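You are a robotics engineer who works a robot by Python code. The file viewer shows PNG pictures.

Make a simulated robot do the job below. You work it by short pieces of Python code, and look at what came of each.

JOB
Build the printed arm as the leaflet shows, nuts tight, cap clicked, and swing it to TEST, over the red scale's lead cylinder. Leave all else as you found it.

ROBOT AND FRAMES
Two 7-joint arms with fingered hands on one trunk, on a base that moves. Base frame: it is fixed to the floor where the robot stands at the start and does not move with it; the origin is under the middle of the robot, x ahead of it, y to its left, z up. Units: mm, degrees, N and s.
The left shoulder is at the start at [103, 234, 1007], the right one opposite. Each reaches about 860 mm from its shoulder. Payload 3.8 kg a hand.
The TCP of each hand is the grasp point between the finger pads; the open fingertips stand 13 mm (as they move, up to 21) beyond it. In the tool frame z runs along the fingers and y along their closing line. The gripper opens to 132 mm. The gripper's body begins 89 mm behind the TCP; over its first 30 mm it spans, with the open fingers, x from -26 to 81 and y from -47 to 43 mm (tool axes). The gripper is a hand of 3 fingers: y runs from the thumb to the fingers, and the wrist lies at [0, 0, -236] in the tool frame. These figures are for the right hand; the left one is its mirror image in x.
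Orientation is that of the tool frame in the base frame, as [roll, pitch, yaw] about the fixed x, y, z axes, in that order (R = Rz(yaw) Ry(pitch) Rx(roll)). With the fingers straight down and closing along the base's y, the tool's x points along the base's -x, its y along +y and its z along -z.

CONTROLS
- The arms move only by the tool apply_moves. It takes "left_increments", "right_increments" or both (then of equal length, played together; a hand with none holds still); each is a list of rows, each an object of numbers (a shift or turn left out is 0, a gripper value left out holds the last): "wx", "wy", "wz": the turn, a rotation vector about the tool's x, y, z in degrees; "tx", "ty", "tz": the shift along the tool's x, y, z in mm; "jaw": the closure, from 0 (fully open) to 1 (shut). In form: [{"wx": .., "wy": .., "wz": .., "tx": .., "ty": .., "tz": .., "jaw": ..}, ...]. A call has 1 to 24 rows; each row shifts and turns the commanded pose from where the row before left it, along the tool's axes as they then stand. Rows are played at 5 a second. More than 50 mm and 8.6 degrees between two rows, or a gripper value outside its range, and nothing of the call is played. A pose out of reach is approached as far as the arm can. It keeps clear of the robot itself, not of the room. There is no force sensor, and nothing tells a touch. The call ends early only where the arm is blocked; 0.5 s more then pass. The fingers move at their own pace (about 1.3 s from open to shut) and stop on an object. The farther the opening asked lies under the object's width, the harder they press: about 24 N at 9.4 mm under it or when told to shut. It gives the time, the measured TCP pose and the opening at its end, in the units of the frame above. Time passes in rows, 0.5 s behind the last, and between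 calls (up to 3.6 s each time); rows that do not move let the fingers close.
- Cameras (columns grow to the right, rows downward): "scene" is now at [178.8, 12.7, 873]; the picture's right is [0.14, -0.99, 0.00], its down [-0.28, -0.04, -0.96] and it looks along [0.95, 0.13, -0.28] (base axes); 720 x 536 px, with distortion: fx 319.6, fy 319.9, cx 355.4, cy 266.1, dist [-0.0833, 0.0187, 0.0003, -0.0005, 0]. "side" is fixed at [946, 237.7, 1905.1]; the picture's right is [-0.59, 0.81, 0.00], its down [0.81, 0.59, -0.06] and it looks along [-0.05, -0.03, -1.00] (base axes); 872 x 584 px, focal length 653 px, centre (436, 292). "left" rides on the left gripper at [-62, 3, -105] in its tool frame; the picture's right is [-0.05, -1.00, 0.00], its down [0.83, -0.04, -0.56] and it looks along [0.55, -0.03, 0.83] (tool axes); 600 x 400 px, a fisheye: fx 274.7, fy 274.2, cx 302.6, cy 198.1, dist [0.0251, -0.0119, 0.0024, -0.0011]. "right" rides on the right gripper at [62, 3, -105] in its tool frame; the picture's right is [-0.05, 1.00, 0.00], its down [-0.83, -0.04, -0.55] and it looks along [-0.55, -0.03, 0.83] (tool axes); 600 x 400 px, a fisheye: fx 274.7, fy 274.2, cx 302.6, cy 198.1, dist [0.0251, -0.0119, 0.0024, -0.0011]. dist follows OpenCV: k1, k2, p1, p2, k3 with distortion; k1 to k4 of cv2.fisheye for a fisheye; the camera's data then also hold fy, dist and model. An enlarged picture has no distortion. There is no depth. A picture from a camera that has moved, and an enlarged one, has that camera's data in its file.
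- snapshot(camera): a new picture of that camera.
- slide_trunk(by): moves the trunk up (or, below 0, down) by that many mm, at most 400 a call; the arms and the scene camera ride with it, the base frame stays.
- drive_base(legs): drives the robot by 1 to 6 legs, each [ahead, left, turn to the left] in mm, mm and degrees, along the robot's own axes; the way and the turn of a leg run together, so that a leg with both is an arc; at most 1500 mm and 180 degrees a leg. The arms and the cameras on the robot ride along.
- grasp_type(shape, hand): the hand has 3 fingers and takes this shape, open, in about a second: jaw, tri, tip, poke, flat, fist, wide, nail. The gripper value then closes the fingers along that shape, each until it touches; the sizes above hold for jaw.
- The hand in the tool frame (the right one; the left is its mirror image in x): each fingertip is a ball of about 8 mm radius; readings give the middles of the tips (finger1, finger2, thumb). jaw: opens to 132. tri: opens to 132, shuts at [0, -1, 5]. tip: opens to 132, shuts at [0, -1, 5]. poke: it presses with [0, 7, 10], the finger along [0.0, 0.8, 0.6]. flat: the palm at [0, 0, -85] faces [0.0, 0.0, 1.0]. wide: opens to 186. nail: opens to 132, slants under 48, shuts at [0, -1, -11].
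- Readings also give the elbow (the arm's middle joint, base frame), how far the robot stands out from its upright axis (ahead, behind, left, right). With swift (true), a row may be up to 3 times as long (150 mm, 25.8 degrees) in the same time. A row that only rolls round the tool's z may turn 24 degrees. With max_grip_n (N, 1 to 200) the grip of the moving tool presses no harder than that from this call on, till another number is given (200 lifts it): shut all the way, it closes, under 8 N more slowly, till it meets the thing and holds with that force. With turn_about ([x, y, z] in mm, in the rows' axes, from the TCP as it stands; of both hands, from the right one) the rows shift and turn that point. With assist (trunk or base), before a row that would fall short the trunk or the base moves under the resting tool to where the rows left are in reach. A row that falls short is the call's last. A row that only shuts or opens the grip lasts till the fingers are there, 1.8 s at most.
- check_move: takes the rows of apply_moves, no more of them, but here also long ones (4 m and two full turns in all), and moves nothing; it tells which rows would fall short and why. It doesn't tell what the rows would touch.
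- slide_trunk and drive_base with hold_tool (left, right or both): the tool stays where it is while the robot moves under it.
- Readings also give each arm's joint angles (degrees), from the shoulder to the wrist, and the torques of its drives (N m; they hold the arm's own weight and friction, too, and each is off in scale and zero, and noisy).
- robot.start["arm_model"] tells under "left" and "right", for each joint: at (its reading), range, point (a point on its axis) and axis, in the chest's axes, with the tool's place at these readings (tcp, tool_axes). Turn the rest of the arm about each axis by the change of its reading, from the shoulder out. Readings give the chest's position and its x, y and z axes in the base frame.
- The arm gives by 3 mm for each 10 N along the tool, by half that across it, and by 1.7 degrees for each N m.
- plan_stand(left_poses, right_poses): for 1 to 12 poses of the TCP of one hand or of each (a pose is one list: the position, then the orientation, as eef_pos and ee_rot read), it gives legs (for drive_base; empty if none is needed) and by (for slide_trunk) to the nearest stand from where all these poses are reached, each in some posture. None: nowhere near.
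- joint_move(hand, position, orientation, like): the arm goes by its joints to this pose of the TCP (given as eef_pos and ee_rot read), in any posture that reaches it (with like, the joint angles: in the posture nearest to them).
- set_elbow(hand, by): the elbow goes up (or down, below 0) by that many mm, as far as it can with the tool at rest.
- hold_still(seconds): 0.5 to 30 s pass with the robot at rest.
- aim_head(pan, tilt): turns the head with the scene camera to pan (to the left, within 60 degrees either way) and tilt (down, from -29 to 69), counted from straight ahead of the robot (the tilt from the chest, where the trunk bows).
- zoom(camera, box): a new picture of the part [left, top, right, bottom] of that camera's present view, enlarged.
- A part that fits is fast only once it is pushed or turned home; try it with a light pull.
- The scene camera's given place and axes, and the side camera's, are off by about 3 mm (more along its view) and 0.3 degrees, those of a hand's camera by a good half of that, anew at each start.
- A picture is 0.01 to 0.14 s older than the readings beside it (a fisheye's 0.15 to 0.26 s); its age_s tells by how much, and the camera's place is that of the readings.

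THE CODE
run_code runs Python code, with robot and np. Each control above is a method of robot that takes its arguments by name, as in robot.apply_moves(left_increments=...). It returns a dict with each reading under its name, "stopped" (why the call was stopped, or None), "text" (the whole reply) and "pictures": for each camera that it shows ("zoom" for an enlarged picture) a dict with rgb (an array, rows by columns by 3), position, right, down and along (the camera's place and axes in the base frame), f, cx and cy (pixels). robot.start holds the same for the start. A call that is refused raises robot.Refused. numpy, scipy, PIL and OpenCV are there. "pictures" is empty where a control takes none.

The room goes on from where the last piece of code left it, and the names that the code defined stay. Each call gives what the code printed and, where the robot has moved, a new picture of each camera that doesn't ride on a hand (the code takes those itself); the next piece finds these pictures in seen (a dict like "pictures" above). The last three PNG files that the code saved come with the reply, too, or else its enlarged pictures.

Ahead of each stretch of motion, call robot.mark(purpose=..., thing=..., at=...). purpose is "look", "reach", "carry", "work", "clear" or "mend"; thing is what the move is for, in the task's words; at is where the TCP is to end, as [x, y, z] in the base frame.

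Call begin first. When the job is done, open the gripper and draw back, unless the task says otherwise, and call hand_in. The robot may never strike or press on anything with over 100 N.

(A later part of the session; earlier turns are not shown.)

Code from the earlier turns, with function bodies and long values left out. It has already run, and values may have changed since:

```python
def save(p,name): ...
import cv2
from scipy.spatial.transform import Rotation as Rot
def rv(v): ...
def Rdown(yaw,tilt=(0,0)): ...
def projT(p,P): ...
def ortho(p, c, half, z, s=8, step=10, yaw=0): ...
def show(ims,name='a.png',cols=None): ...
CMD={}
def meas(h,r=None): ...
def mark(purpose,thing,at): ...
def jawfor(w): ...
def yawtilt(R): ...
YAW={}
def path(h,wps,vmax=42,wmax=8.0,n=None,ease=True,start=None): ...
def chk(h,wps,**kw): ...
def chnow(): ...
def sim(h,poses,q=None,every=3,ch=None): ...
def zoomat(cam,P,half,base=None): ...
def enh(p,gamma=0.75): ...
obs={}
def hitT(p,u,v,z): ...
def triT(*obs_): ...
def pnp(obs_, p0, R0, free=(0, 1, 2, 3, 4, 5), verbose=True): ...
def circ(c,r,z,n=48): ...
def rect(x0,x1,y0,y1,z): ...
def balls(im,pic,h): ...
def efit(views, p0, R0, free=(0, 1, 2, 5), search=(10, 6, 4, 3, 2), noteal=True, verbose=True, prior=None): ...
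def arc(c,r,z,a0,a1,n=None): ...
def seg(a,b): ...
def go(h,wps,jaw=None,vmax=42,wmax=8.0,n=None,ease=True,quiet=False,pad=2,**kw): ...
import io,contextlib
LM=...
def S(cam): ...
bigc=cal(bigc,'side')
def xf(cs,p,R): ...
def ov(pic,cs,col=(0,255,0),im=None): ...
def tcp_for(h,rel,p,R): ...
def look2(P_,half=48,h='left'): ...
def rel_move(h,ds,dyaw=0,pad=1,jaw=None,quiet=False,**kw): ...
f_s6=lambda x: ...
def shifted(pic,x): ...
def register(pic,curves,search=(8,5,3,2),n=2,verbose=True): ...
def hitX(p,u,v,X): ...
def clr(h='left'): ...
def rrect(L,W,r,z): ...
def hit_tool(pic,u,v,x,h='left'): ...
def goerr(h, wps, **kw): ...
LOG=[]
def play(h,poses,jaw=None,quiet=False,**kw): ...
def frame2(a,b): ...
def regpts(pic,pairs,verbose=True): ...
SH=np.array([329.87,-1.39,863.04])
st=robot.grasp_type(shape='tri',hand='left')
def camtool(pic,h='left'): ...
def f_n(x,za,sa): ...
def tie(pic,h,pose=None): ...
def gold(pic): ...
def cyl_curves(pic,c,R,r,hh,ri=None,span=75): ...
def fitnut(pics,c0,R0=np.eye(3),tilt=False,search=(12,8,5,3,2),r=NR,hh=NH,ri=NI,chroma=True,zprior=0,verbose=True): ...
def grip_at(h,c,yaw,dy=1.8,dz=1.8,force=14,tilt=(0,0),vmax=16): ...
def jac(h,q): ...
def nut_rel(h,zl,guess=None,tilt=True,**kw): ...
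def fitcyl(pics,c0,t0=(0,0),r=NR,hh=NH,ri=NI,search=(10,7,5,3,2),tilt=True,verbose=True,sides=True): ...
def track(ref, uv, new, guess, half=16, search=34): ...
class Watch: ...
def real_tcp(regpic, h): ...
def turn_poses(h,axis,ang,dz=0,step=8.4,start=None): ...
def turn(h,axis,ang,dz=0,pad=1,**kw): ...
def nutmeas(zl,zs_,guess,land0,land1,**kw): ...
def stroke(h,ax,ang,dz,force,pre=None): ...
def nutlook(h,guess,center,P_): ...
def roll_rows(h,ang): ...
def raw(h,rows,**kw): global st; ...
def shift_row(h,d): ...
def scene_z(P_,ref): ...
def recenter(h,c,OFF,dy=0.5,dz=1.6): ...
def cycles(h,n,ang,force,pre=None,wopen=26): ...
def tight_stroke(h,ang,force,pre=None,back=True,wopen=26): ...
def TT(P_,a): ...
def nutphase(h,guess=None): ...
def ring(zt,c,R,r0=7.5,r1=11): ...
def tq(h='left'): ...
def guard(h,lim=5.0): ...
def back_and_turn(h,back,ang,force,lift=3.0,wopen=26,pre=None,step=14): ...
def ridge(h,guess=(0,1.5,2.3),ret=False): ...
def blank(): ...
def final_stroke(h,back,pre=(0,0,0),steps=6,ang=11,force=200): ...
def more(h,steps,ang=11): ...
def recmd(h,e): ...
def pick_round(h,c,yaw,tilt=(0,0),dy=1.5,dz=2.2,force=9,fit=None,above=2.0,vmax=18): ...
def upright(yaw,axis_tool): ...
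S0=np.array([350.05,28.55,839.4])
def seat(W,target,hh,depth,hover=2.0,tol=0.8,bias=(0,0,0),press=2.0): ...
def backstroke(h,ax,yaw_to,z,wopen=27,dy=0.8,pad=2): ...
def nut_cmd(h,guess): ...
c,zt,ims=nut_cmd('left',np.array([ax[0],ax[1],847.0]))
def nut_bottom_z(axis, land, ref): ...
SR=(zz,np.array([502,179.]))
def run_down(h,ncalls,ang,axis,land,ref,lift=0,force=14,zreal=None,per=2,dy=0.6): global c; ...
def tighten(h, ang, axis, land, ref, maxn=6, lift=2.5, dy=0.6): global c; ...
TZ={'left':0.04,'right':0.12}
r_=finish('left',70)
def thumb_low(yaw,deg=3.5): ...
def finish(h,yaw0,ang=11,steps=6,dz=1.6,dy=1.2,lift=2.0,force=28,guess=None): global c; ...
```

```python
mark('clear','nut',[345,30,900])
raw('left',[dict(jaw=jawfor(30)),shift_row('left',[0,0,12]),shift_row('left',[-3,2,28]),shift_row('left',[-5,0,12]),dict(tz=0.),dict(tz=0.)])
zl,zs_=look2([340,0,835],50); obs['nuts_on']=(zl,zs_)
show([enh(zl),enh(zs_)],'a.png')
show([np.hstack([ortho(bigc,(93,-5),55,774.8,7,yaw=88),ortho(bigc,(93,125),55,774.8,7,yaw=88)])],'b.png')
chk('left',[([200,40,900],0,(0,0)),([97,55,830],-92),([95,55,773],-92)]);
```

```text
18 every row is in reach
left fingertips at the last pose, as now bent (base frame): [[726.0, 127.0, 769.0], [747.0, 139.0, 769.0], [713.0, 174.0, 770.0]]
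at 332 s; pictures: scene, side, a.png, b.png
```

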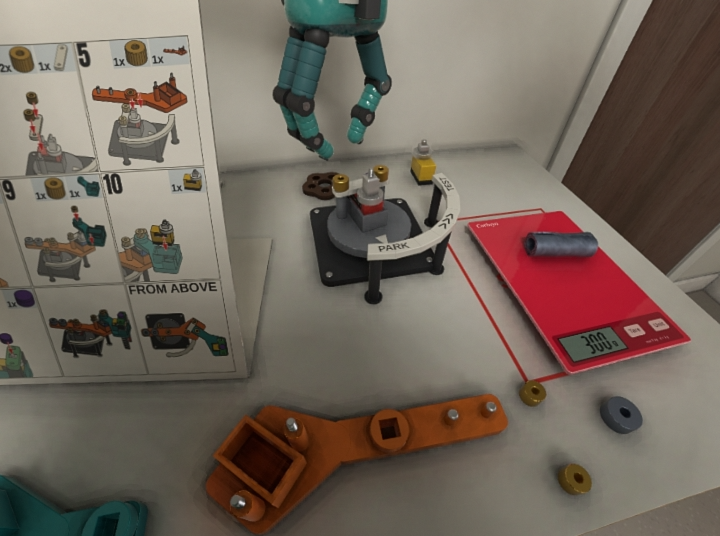

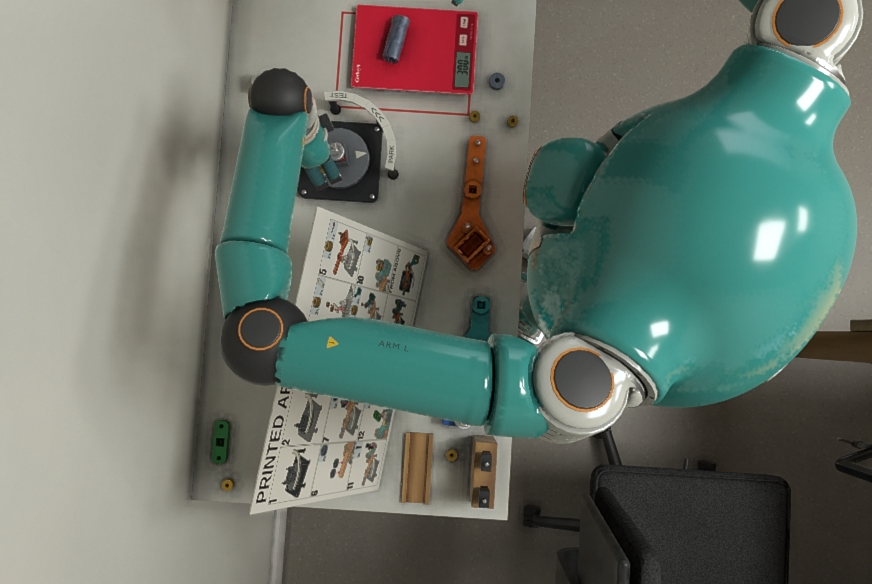

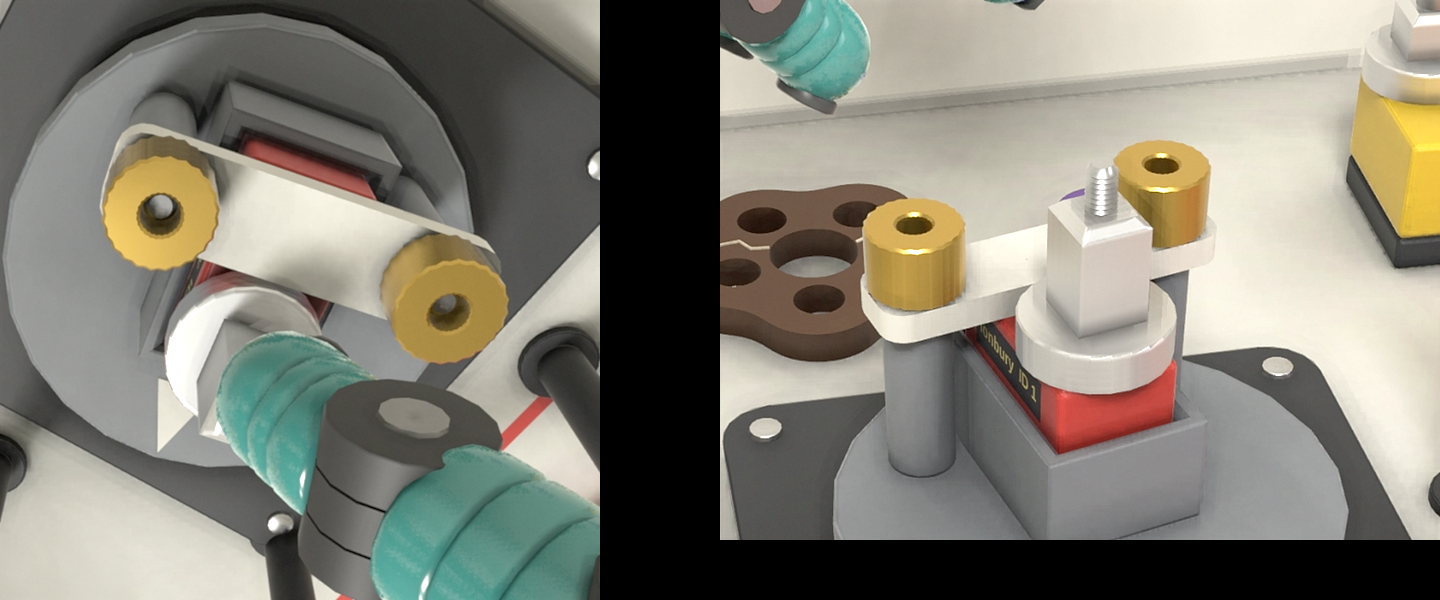

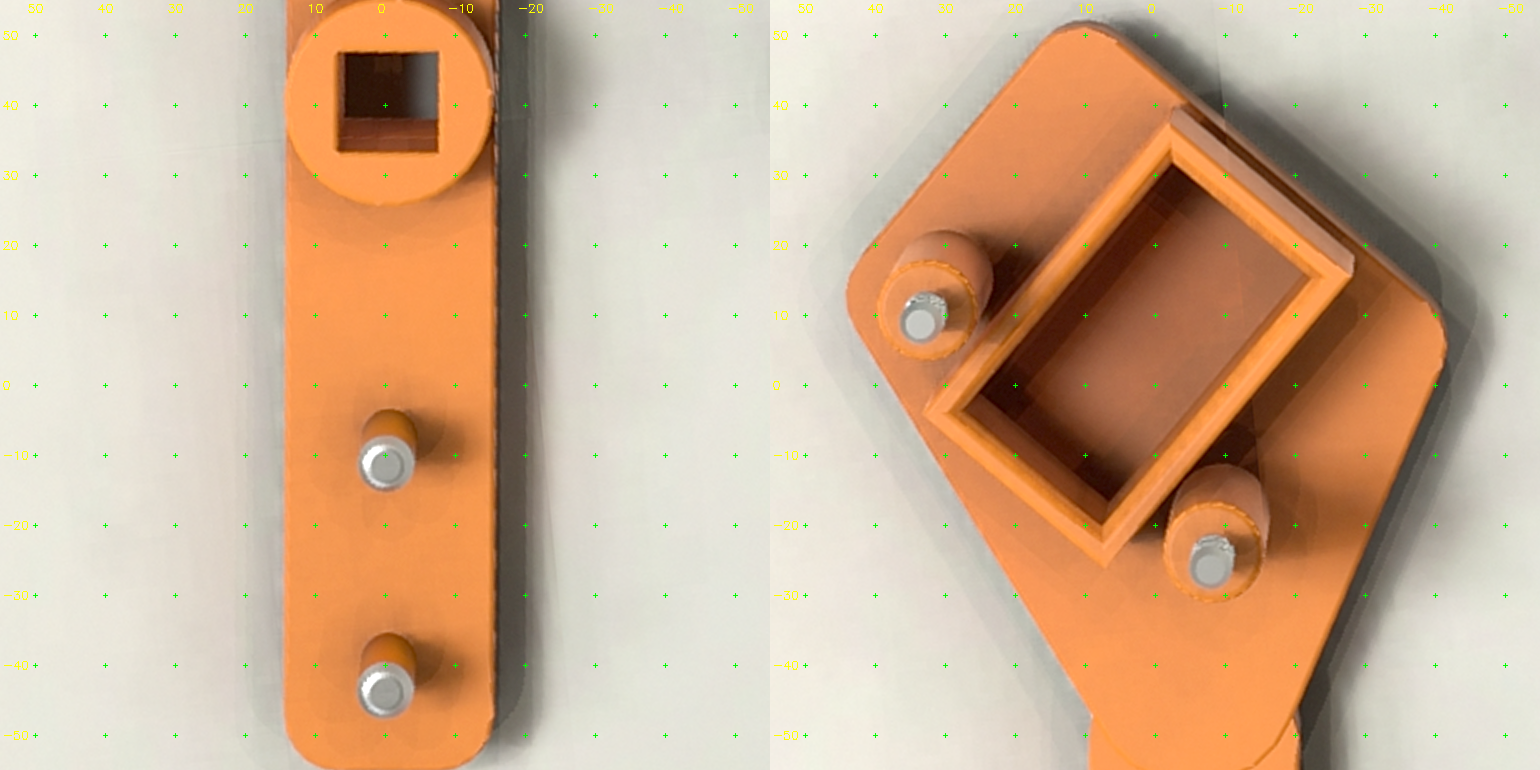

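```python
b=regpts(zs_,[(SH,(383,168))]); n0=hitT(b,195,224,843.7); n1=hitT(b,441,164,843.7); a=regpts(zl,[(n0,(161,213)),(n1,(448,312))])
print(n0,n1,np.linalg.norm(n0-n1)); print(triT((a,(161,213)),(b,(195,224))),triT((a,(448,312)),(b,(441,164))))
d=n0-n1; ANG=np.degrees(np.arctan2(d[1],d[0]))-90; print('ANG',ANG)
print('head front',hitT(S('side'),527,190,1100),'chest',hitT(S('side'),530,290,1000))
OH=np.array([94.6,37.3,760.8]); OY=88.0
g=OH+rv([0,0,OY])@[18,0,0]
wp=[([270,20,905],-5,(0,0)),([150,25,870],-70),([g[0]+6,g[1]-3,815],-91),([g[0],g[1],797],-92)]
poses,y=path('left',wp+[([g[0],g[1],774],-92)]); sim('left',poses,every=4); blank()
```

```text
reg [ 0.28 -0.58] [-0.  0.]
reg [ 2.26 -1.09] [-2.2  0.7  2.3 -0.8]
[349.87  29.16 843.7 ] [362.11 -21.52 843.7 ] 52.14570701862825
(array([350.13,  29.02, 843.56]), array([0.11, 0.11])) (array([361.82, -21.35, 843.83]), array([0.1, 0.1]))
ANG 13.572847900428584
head front [  41.98  104.   1100.  ] chest [  16.97  221.15 1000.  ]
0 [331.  29. 898.] [ 93.  49. -90.  93. -84.  76.  26.] 0.0 elb [ 320.  306. 1218.] clr 134.0
4 [268.  20. 905.] [ 95.  49. -89. 106. -88.  74.  10.] 0.0 elb [ 319.  303. 1224.] clr 145.0
8 [213.  21. 896.] [ 95.  46. -90. 114. -91.  73.  -9.] 0.0 elb [ 317.  287. 1220.] clr 153.0
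12 [157.  24. 874.] [ 94.  40. -92. 120. -97.  72. -27.] 0.0 elb [ 313.  261. 1207.] clr 156.0
16 [ 95.  55. 792.] [  87.   32. -102.  124. -113.   68.  -37.] 0.0 elb [ 302.  234. 1150.] clr 119.0
17 [ 95.  55. 774.] [  85.   31. -103.  122. -115.   67.  -37.] 0.0 elb [ 299.  233. 1138.] clr 109.0
at 332 s; pictures: a.png
```

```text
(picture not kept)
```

```python
ANG=13.2; mark('reach','orange arm',[g[0],g[1],775])
e=np.mean([l['m1']-l['c1'] for l in LOG[-6:]],0); print(e)
tl=thumb_low(-92,2)
go('left',[([270,20,905],-5,(0,0)),([150,25,870],-70),([g[0]+6,g[1]-3,815],-91,tl),([g[0],g[1],795],-92,tl)],jaw=jawfor(46),vmax=38)
zl=zoomat('left',OH+[0,-20,15],55); zt=tie(zl,'left',CMD['left'])
ORV=[rect(-7.25,7.25,-7.25,7.25,21.5),arc((0,0),15,21.5,100,260),seg((-90,15,14),(-17,15,14)),seg((-90,-15,14),(-17,-15,14)),circ((-50.3,0),2.4,27.5,16)]
po,Ro=efit([(zt,ORV)],OH-(meas('left')[0]-CMD['left'][0]),rv([0,0,OY]),search=(14,10,6,4,3,2))
show([balls(ov(zt,xf(ORV,po,Ro)),tie(zl,'left'),'left')],'a.png')
```

```text
[ 1.04 -1.66  1.11]
left p [ 96.1  57.1 795.8] yaw -91.9 zax [ 0.03 -0.   -1.  ] err [0.8 1.9 0.8] [-0.1  0.1  0.1] w 45.7 t 336.4 stopped None
   q [87.9, 31.8, -102.1, 125.3, -114.6, 69.7, -34.9] elb [ 301.  229. 1152.] tips [[-11.7, 31.5, 5.1], [12.2, 30.5, 6.1], [1.0, -32.2, 3.8]]
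fit [ 94.2   36.51 757.71] yaw 87.49 tilt [0. 0.] n 306 / 374 med 0.13
at 336 s; pictures: scene, side, a.png
```

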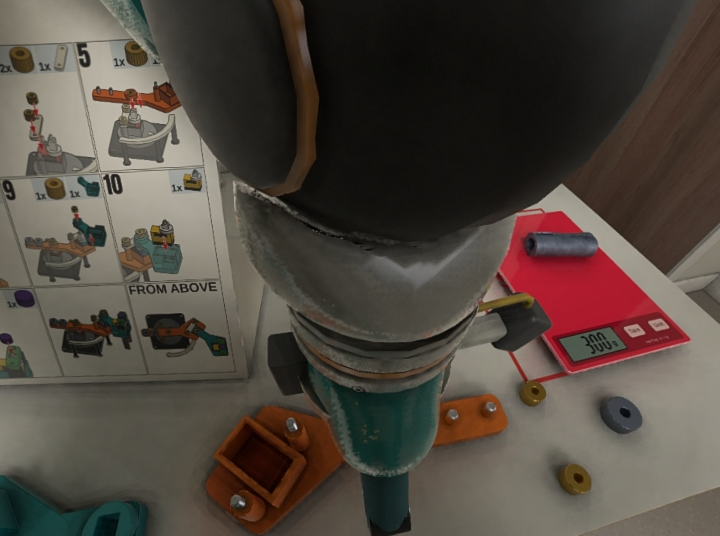

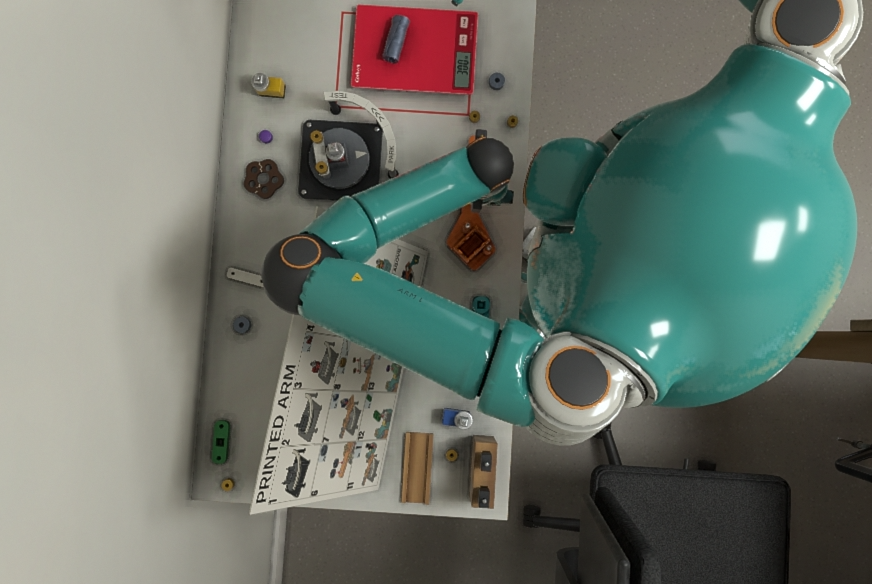

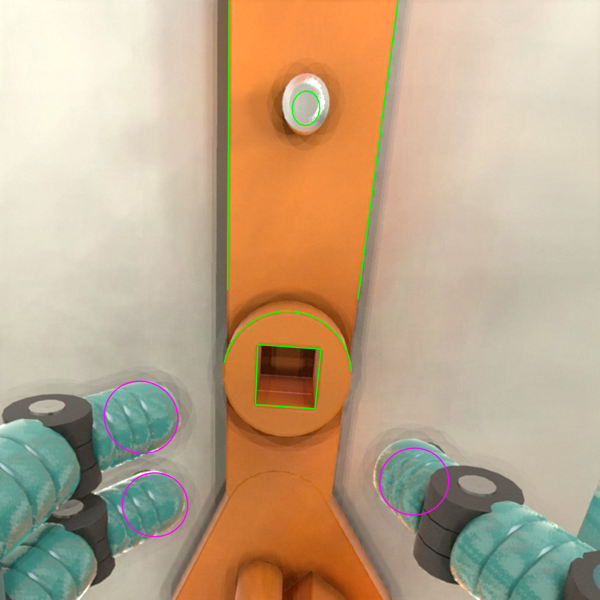

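```python
OY=87.6; g=np.array([94.2,36.0,759.3])+rv([0,0,OY])@[18,0,0]; tl=thumb_low(OY-180,2)
poses,y=path('left',[([g[0],g[1],774.2],OY-180,tl)],n=3); YAW['left']=y
play('left',poses+[poses[-1]]*2,jaw=[None]*4+[1.0],max_grip_n=22)
mark('carry','orange arm',[312,-6,846])
go('left',[([g[0]+1,g[1]-1,785],None),([g[0]+14,g[1]-22,815],None)],vmax=18)
pt,Rt=CMD['left']; zl=zoomat('left',pt+Rt@[-38,0,-5],55); zt=tie(zl,'left',CMD['left'])
po,Ro=efit([(zt,ORV)],pt+rv([0,0,OY])@[-18,0,0]+[0,0,-15],rv([0,0,OY]),free=range(6),search=(14,10,6,4,3,2))
print(Rt.T@(po-pt)); show([ov(zt,xf(ORV,po,Ro))],'a.png')
```

```text
left p [ 97.2  53.1 775.5] yaw -92.3 zax [ 0.03 -0.01 -1.  ] err [ 2.2 -0.9  1.3] [-0.2  0.1  0.1] w 24.9 t 338.6 stopped None
   q [85.9, 30.2, -103.5, 122.5, -116.7, 68.7, -35.9] elb [ 296.  228. 1139.] tips [[-12.0, 20.6, 5.3], [11.7, 19.3, 5.4], [-0.6, -22.3, 3.0]]
left p [112.4  29.9 817.5] yaw -92.3 zax [ 0.03 -0.01 -1.  ] err [ 3.5 -2.1  2.5] [-0.2  0.1  0.1] w 25.9 t 340.0 stopped None
   q [90.7, 31.9, -98.8, 121.4, -108.5, 69.8, -40.5] elb [ 301.  225. 1171.] tips [[-12.0, 20.6, 5.3], [11.7, 19.3, 5.4], [0.3, -20.8, 3.1]]
fit [108.06  14.86 798.06] yaw 87.64 tilt [-0.19  0.46] n 273 / 374 med 0.20
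[-17.14  -0.77  16.92]
at 340 s; pictures: scene, side, a.png
```

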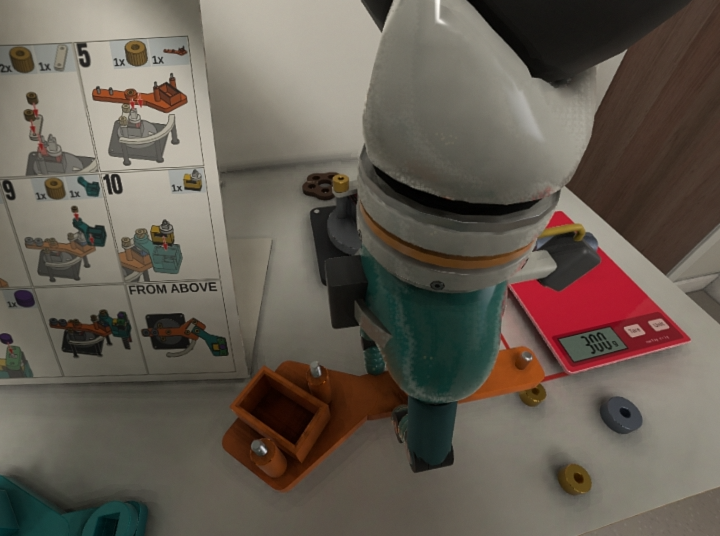

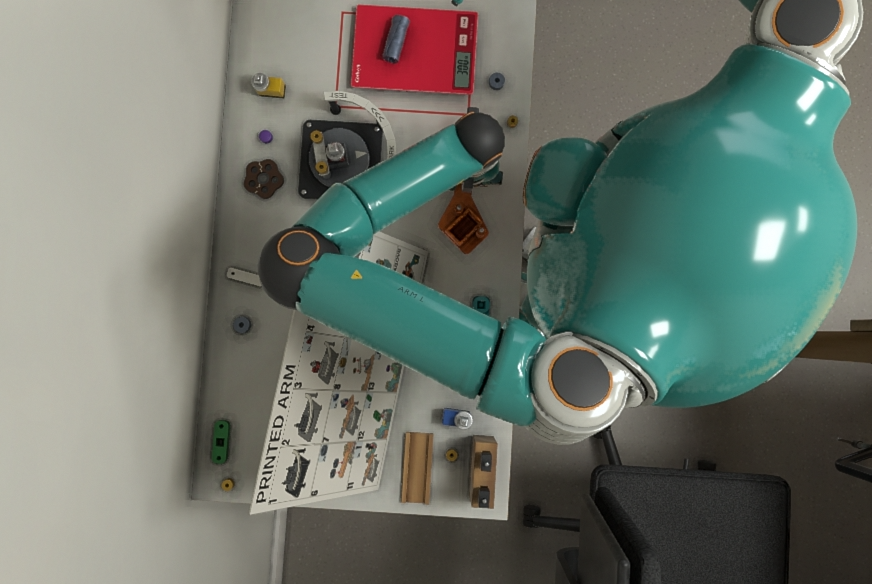

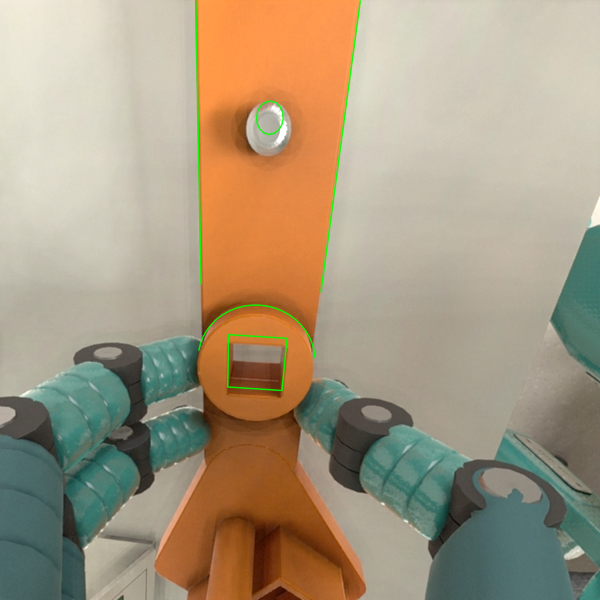

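```python
relO=(np.array([-16.0,-0.8,15.2]),CMD['left'][1].T@rv([0,0,OY]))
recmd('left',[1.5,-1,1.5])
w=tcp_for('left',relO,[SH[0],SH[1],870],rv([0,0,180+ANG])); print(w)
go('left',[([140,-12,862],-88),([222,-24,898],-42,thumb_low(-42,2)),(w[0]+[-12,-3,16],w[1]-4,w[2]),w],vmax=30,wmax=7)
zl=zoomat('left',[345,2,885],62); zs_=zoomat('scene',[305,-8,880],105); zs1=zoomat('scene',[330,0,862],45)
show([enh(zl),enh(zs1)],'a.png'); save(zs_,'b.png')
```

```text
(array([314.23,  -4.78, 885.22]), np.float64(13.19999999999999), array([1.95, 0.46]))
left p [312.5  -4.7 885.3] yaw 13.1 zax [-0.01  0.03 -1.  ] err [-1.8  0.1  0.1] [-0.4 -0.1 -0.1] w 25.9 t 344.1 stopped None
   q [93.7, 42.9, -90.4, 90.8, -85.7, 74.0, 19.0] elb [ 313.  276. 1210.] tips [[-12.0, 20.6, 5.3], [11.7, 19.3, 5.4], [0.3, -20.8, 3.1]]
at 344 s; pictures: scene, side, a.png, b.png
```

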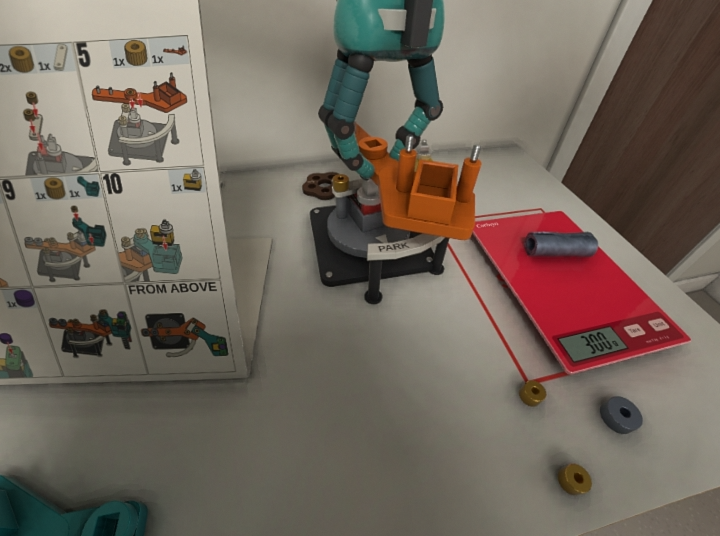

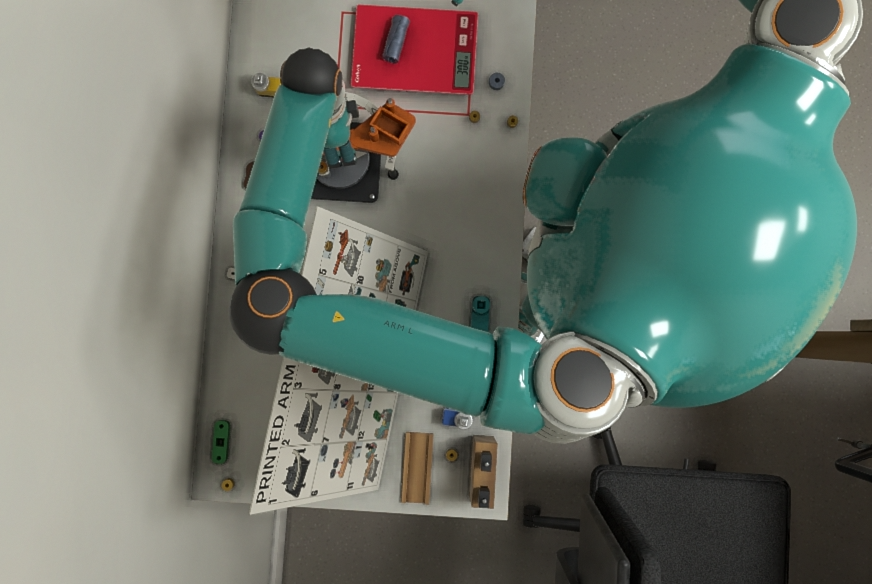

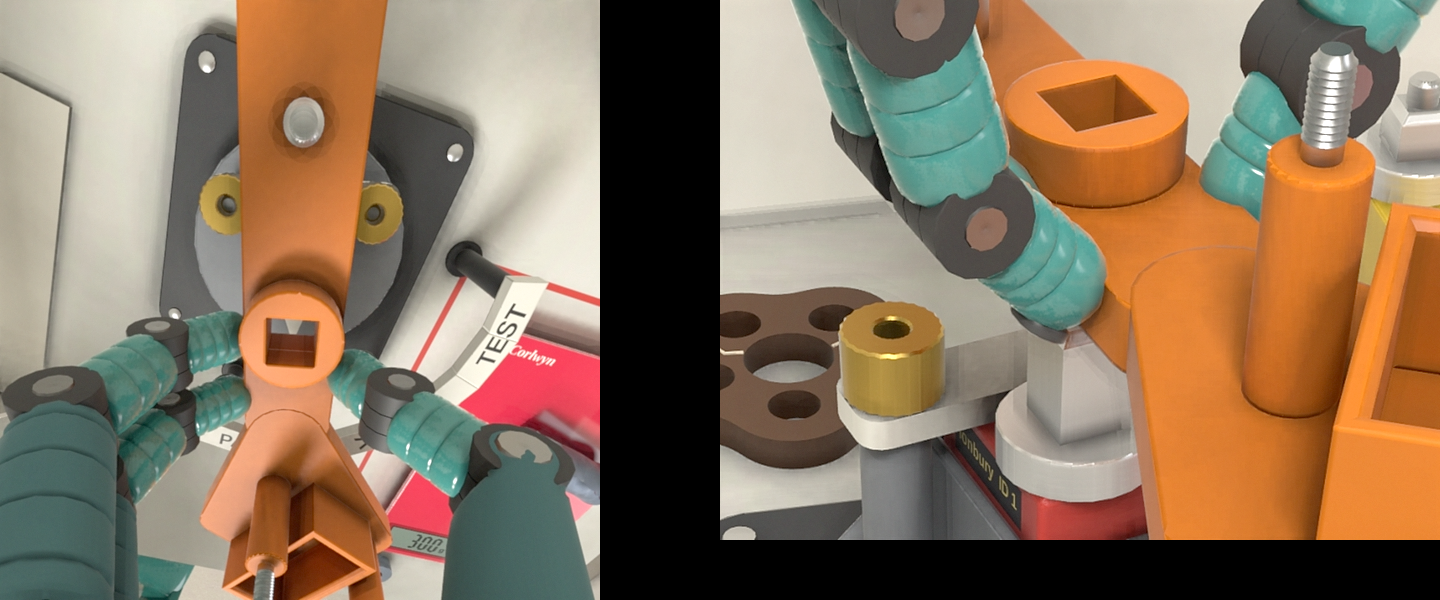

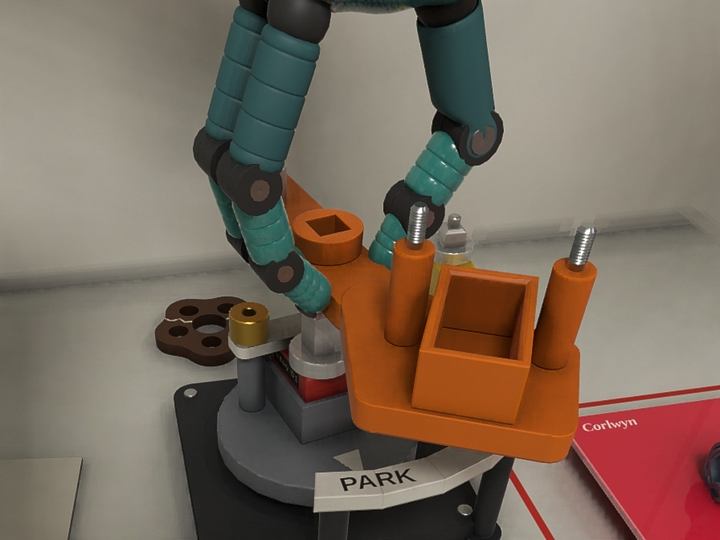

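```python
N0=np.array([350.0,29.1,843.7]); N1=np.array([362.0,-21.45,843.7])
a=regpts(zl,[(N0,(228,204)),(N1,(374,213))]); b=regpts(zs1,[(N0,(171,327))]); b2=regpts(zs_,[(N0,(249,312))])
d=LM['ohub']-LM['pin1']; oy=np.degrees(np.arctan2(d[1],d[0])); Q=rv([0,0,-oy]); OM={k:Q@(LM[k]-LM['ohub'])+[0,0,21.5] for k in ('os1','os2','pin1','pin2')}; print(oy,OM)
s=7.25; cor=[(-s,-s,21.5),(-s,s,21.5),(s,-s,21.5),(s,s,21.5)]
ob=[(a,m,u) for m,u in zip(cor,[(265,318),(319,321),(264,365),(315,367)])]+[(b,m,u) for m,u in zip(cor,[(317,93),(396,74),(355,132),(435,113)])]+[(a,OM['pin2'],(304,122)),(b,OM['os1'],(616,49)),(b2,OM['os1'],(421,207)),(b2,OM['os2'],(587,228))]
po,Ro=pnp(ob,np.array([330,-1,870.]),rv([0,0,180+ANG])); print(yawtilt(Ro@Rdown(0)),po-SH)
```

```text
reg [ 0.01 -0.78] [-2.3  0.1  2.3 -0.1]
reg [ 0.6  -0.39] [-0.  0.]
reg [ 0.49 -0.57] [-0. -0.]
88.02863890348361 {'os1': array([69.56, -4.85, 60.34]), 'os2': array([102.99,  34.85,  59.88]), 'pin1': array([-82.06,  -0.  ,  27.53]), 'pin2': array([-50.09,  -0.23,  27.13])}
pnp [328.81  -1.73 871.58] rot [   1.08    0.68 -166.45] res [ 0.7  0.2  0.8  0.   1.1  0.8  0.3  1.3 -1.8 -1.3 -0.8  1.4  0.9 -0.7  2.5  1.  -1.6 -1.1 -0.4  0.4 -0.6 -1.7 -0.6  0.8]
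(np.float64(-166.4546296565241), array([ 0.55, -0.68])) [-1.06 -0.34  8.54]
at 344 s; pictures: none, as the robot has not moved
```

```python
class Pose:
    """views: list of dict(cam,c,half,pic,land=[(P,uv)],pts=[(model,uv)])"""
    def __init__(s,h,views,p,R,free=range(6)): s.h=h; s.v=views; s.p=np.array(p,float); s.R=R; s.free=free; s.cmd=CMD[h]; s.solve()
    def solve(s):
        ob=[]
        for v in s.v:
            v['reg']=regpts(v['pic'],v['land'],verbose=False) if v['land'] else v['pic']; ob+=[(v['reg'],m,u) for m,u in v['pts']]
        for it in range(2):
            s.p,s.R=pnp(ob,s.p,s.R,s.free,verbose=False)
            r=np.array([np.linalg.norm(projT(pc,s.p+s.R@np.array(m,float))[0]-u) for pc,m,u in ob])
            if r.max()>5 and len(ob)>5: ob=[o for o,x in zip(ob,r) if x<max(5,0.6*r.max())]
            else: break
        y,t=yawtilt(s.R@Rdown(0)); print('  pose',s.p.round(2),'yaw %.2f'%y,'tilt',t.round(2),'n',len(ob),'res %.1f'%r.mean()); return s.p,s.R
    def update(s):
        p0,R0=s.cmd; p1,R1=CMD[s.h]; D=R1@R0.T; s.p=p1+D@(s.p-p0); s.R=D@s.R; s.cmd=CMD[s.h]; low=[]
        for v in s.v:
            new=zoomat(v['cam'],v['c']+(p1-p0 if v.get('follow') else 0),v['half']); L=[]; Q=[]
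            if v.get('follow'): v['c']=v['c']+(p1-p0)
            for P_,uv in v['land']:
                u,c=track(v['pic'],uv,new,projT(new,P_)[0],14,30); low.append(c)
                if c>0.75: L.append((P_,u))
            rg=regpts(new,L,verbose=False) if L else new
            for m,uv in v['pts']:
                u,c=track(v['pic'],uv,new,projT(rg,s.p+s.R@np.array(m,float))[0],12,26); low.append(c)
                if c>0.7: Q.append((m,u))
            v['pic']=new; v['land']=L; v['pts']=Q
        print('  kept',[(len(v['land']),len(v['pts'])) for v in s.v],'min score %.2f'%min(low)); return s.solve()
    def move_to(s,p,R,n=2,gain=1.0,pad=2,quiet=True,via=None):
        pc,Rc=CMD[s.h]; Dv=Rot.from_matrix(R@s.R.T).as_rotvec(); ps=[]
        for i in range(1,n+1):
            f=i/n; fl=min(1,f*1.6) if n>1 else 1; D=Rot.from_rotvec(Dv*fl*gain).as_matrix(); d=np.asarray(p,float)-s.p
            ps.append((s.p+np.array([d[0]*fl*gain,d[1]*fl*gain,d[2]*f])+D@(pc-s.p),D@Rc))
        play(s.h,ps+[ps[-1]]*pad,quiet=quiet); YAW[s.h]+=np.degrees(Dv[2])*gain
    def view(s,idx=(0,1),model=(),name='a.png'):
        ims=[]
        for k in idx:
            v=s.v[k]; im=ov(v['reg'],xf(model,s.p,s.R))
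            for _,u in v['land']+v['pts']: cv2.drawMarker(im,(int(round(u[0])),int(round(u[1]))),(0,0,255),cv2.MARKER_CROSS,7,1)
            ims.append(im)
        show(ims,name)
PO=Pose('left',[dict(cam='left',c=np.array([345,2,885.]),half=62,follow=True,pic=zl,land=[(N0,(228,204)),(N1,(374,213))],pts=[(m,u) for p_,m,u in ob if p_ is a]),
 dict(cam='scene',c=np.array([330,0,862.]),half=45,pic=zs1,land=[(N0,(171,327))],pts=[(m,u) for p_,m,u in ob if p_ is b]),
 dict(cam='scene',c=np.array([305,-8,880.]),half=105,pic=zs_,land=[(N0,(249,312)),(LM['scBL'],(190,393))],pts=[(m,u) for p_,m,u in ob if p_ is b2])],po,Ro)
RO=rv([0,0,180+ANG])
PO.move_to([SH[0],SH[1],855.5],RO,n=4); PO.update(); print('off',(PO.p-SH).round(2)); PO.view(model=ORV[:1])
```

```text
pose [328.81  -1.74 871.58] yaw -166.46 tilt [ 0.52 -0.67] n 12 res 1.4
  kept [(2, 5), (1, 5), (1, 2)] min score 0.73
  pose [329.67  -1.46 855.22] yaw -166.87 tilt [ 0.3  -0.08] n 12 res 1.8
off [-0.2  -0.07 -7.82]
at 345 s; pictures: scene, side, a.png
```

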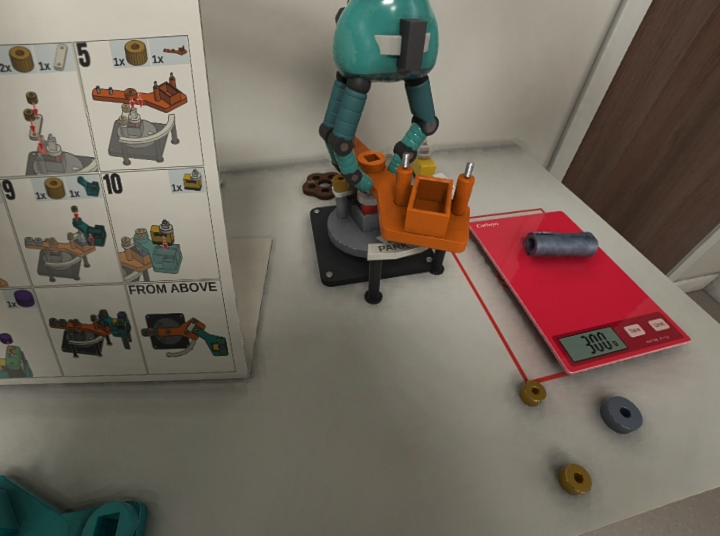

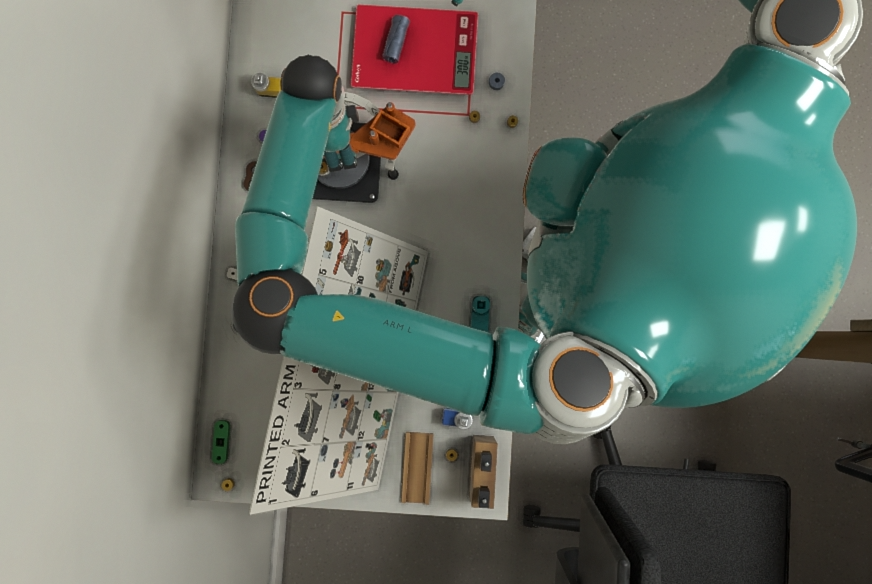

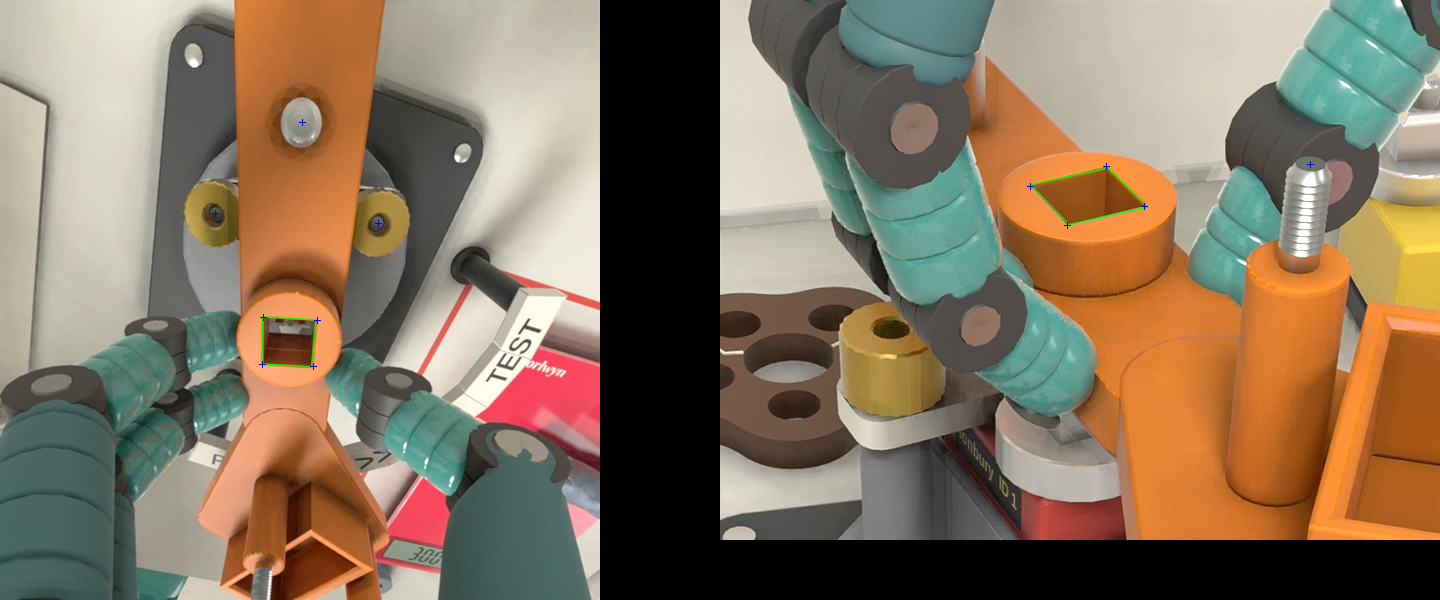

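```python
TB={}
def base_tq(h): TB[h]=np.array(st[h+'_joint torques'])
def force(h):
    q=np.array(st[h+'_joint angles'],float); J=chnow()[1]@jac(h,q)*180/np.pi/1000; dt=np.array(st[h+'_joint torques'])-TB[h]
    w=np.array([1,1,1,1.5,3,3,0]); return np.linalg.lstsq(J.T*w[:,None],dt*w,rcond=None)[0]   # force that the hand exerts
base_tq('left'); mark('work','orange arm',[314,-5,846])
for z in (848.5,841,833):
    PO.move_to([SH[0],SH[1],z],RO,n=3,gain=0.6); PO.update(); F=force('left'); print('off',(PO.p-SH)[:2].round(2),'z',PO.p[2].round(1),'F',F.round(1))
    if PO.p[2]>z+2.5 or np.linalg.norm(F)>18: break
PO.view(model=ORV[:1])
```

```text
kept [(2, 5), (0, 5), (1, 2)] min score 0.55
  pose [330.24  -0.85 849.09] yaw -166.96 tilt [ 0.27 -0.44] n 12 res 2.2
off [0.37 0.54] z 849.1 F [-0.3  0.5 -0.1]
  kept [(2, 5), (0, 5), (1, 2)] min score 0.83
  pose [330.9   -0.91 841.56] yaw -166.91 tilt [-0.06  0.36] n 12 res 2.4
off [1.03 0.48] z 841.6 F [ 0.1 -0.1 -1.1]
  kept [(2, 5), (0, 3), (1, 2)] min score 0.40
  pose [330.27  -0.98 833.53] yaw -167.01 tilt [0.23 0.83] n 10 res 3.0
off [0.4  0.41] z 833.5 F [ 0.7  1.1 -3.1]
at 349 s; pictures: scene, side, a.png
```

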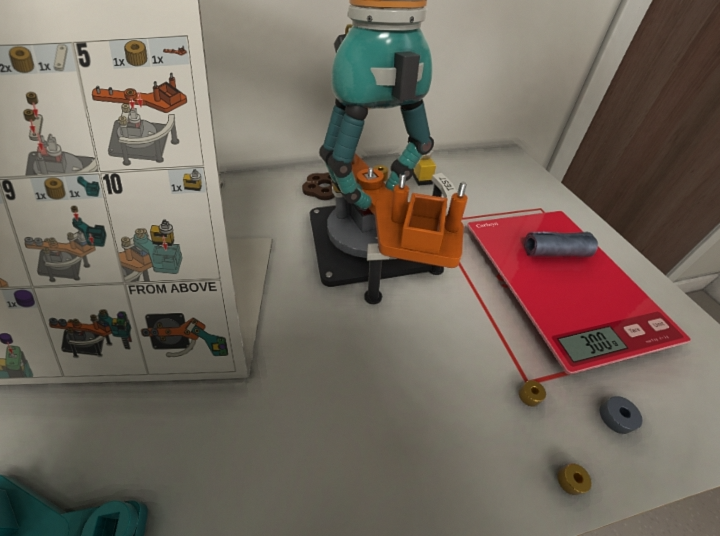

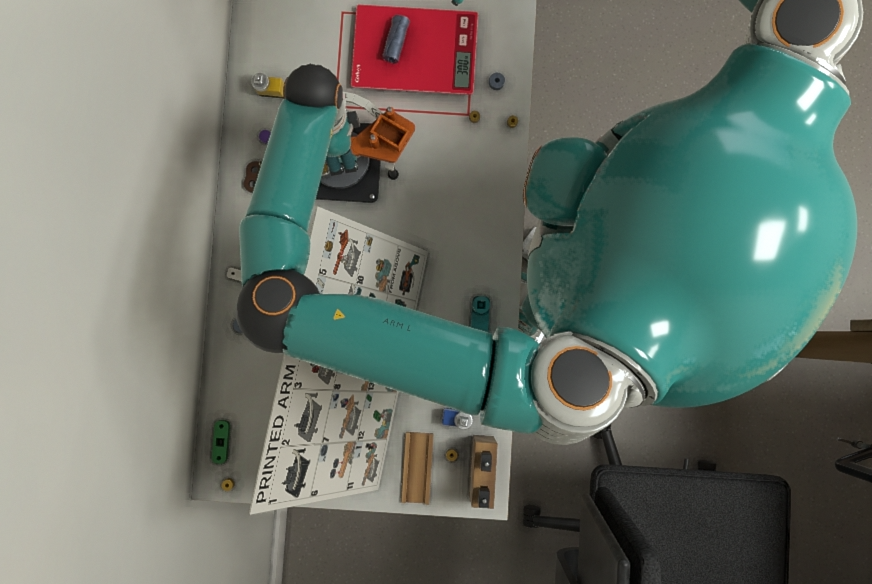

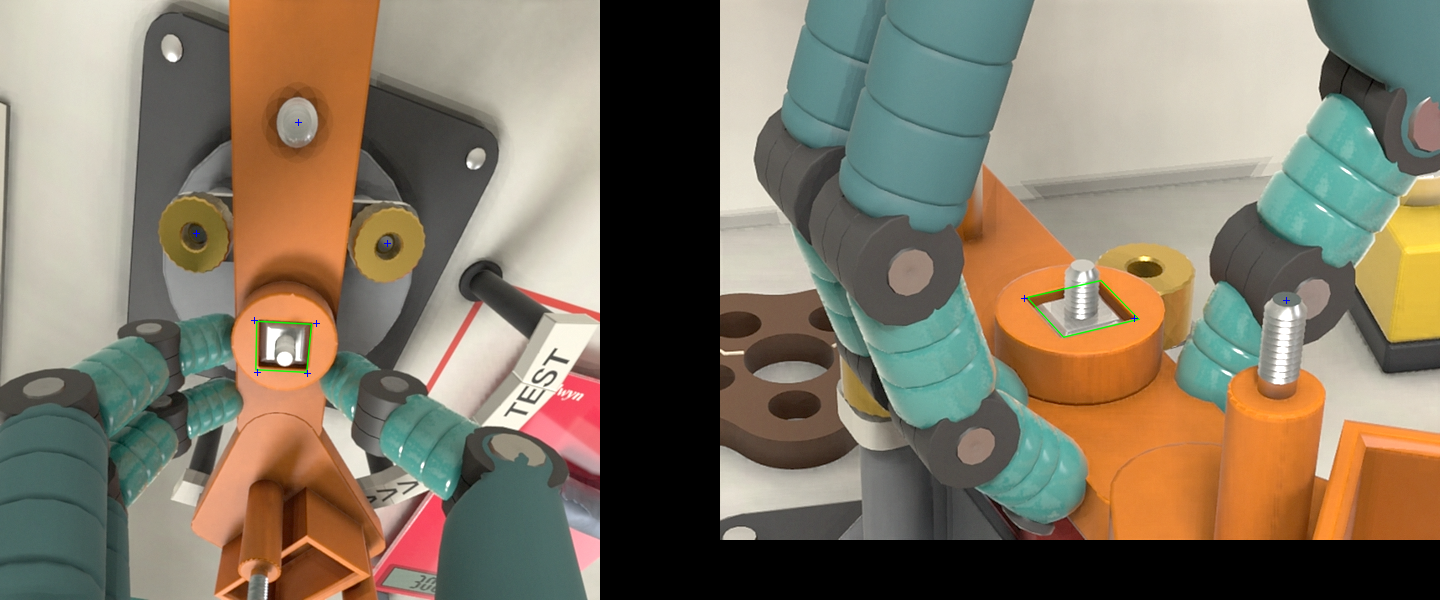

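```python
rel_move('left',[(0,0,-1.5),(0,0,-1.5),(0,0,-1)],pad=2,quiet=True); PO.update(); print('F',force('left').round(1),meas('left')[0])
if force('left')[2]>-9: rel_move('left',[(0,0,-1.5)],pad=2,quiet=True); PO.update(); print('F',force('left').round(1),meas('left')[0])
mark('clear','orange arm',[310,-8,910])
rel_move('left',[(0,0,2.5),(0,0,0),(0,0,10),(0,0,25),(0,0,25)],jaw=[None,jawfor(46)],pad=2)
zl=zoomat('left',[340,0,850],60); zs1=zoomat('scene',[330,0,850],45); zs_=zoomat('scene',[285,-10,850],100); obs['orange_on']=(zl,zs1,zs_)
show([enh(zl),enh(zs1)],'a.png'); save(zs_,'b.png')
```

```text
kept [(2, 5), (0, 3), (1, 2)] min score 0.97
  pose [330.15  -1.02 833.53] yaw -167.17 tilt [0.81 0.72] n 10 res 3.5
F [ 0.3 -0.1 -8.8] [314.58  -4.76 848.2 ]
  kept [(2, 5), (0, 3), (1, 2)] min score 0.96
  pose [330.15  -1.08 833.56] yaw -167.18 tilt [0.82 0.68] n 10 res 3.4
F [-1.3 -0.4 -9.7] [314.45  -4.79 848.  ]
left p [316.9  -4.  904.2] yaw 13.0 zax [-0.02  0.01 -1.  ] err [2.1 0.8 1.2] [-0.4 -0.2 -0. ] w 46.5 t 353.3 stopped None
   q [94.4, 44.7, -88.5, 91.3, -84.2, 75.3, 17.7] elb [ 320.  281. 1220.] tips [[-12.0, 31.2, 5.1], [12.4, 30.4, 4.7], [0.1, -32.4, 4.7]]
at 353 s; pictures: scene, side, a.png, b.png
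```

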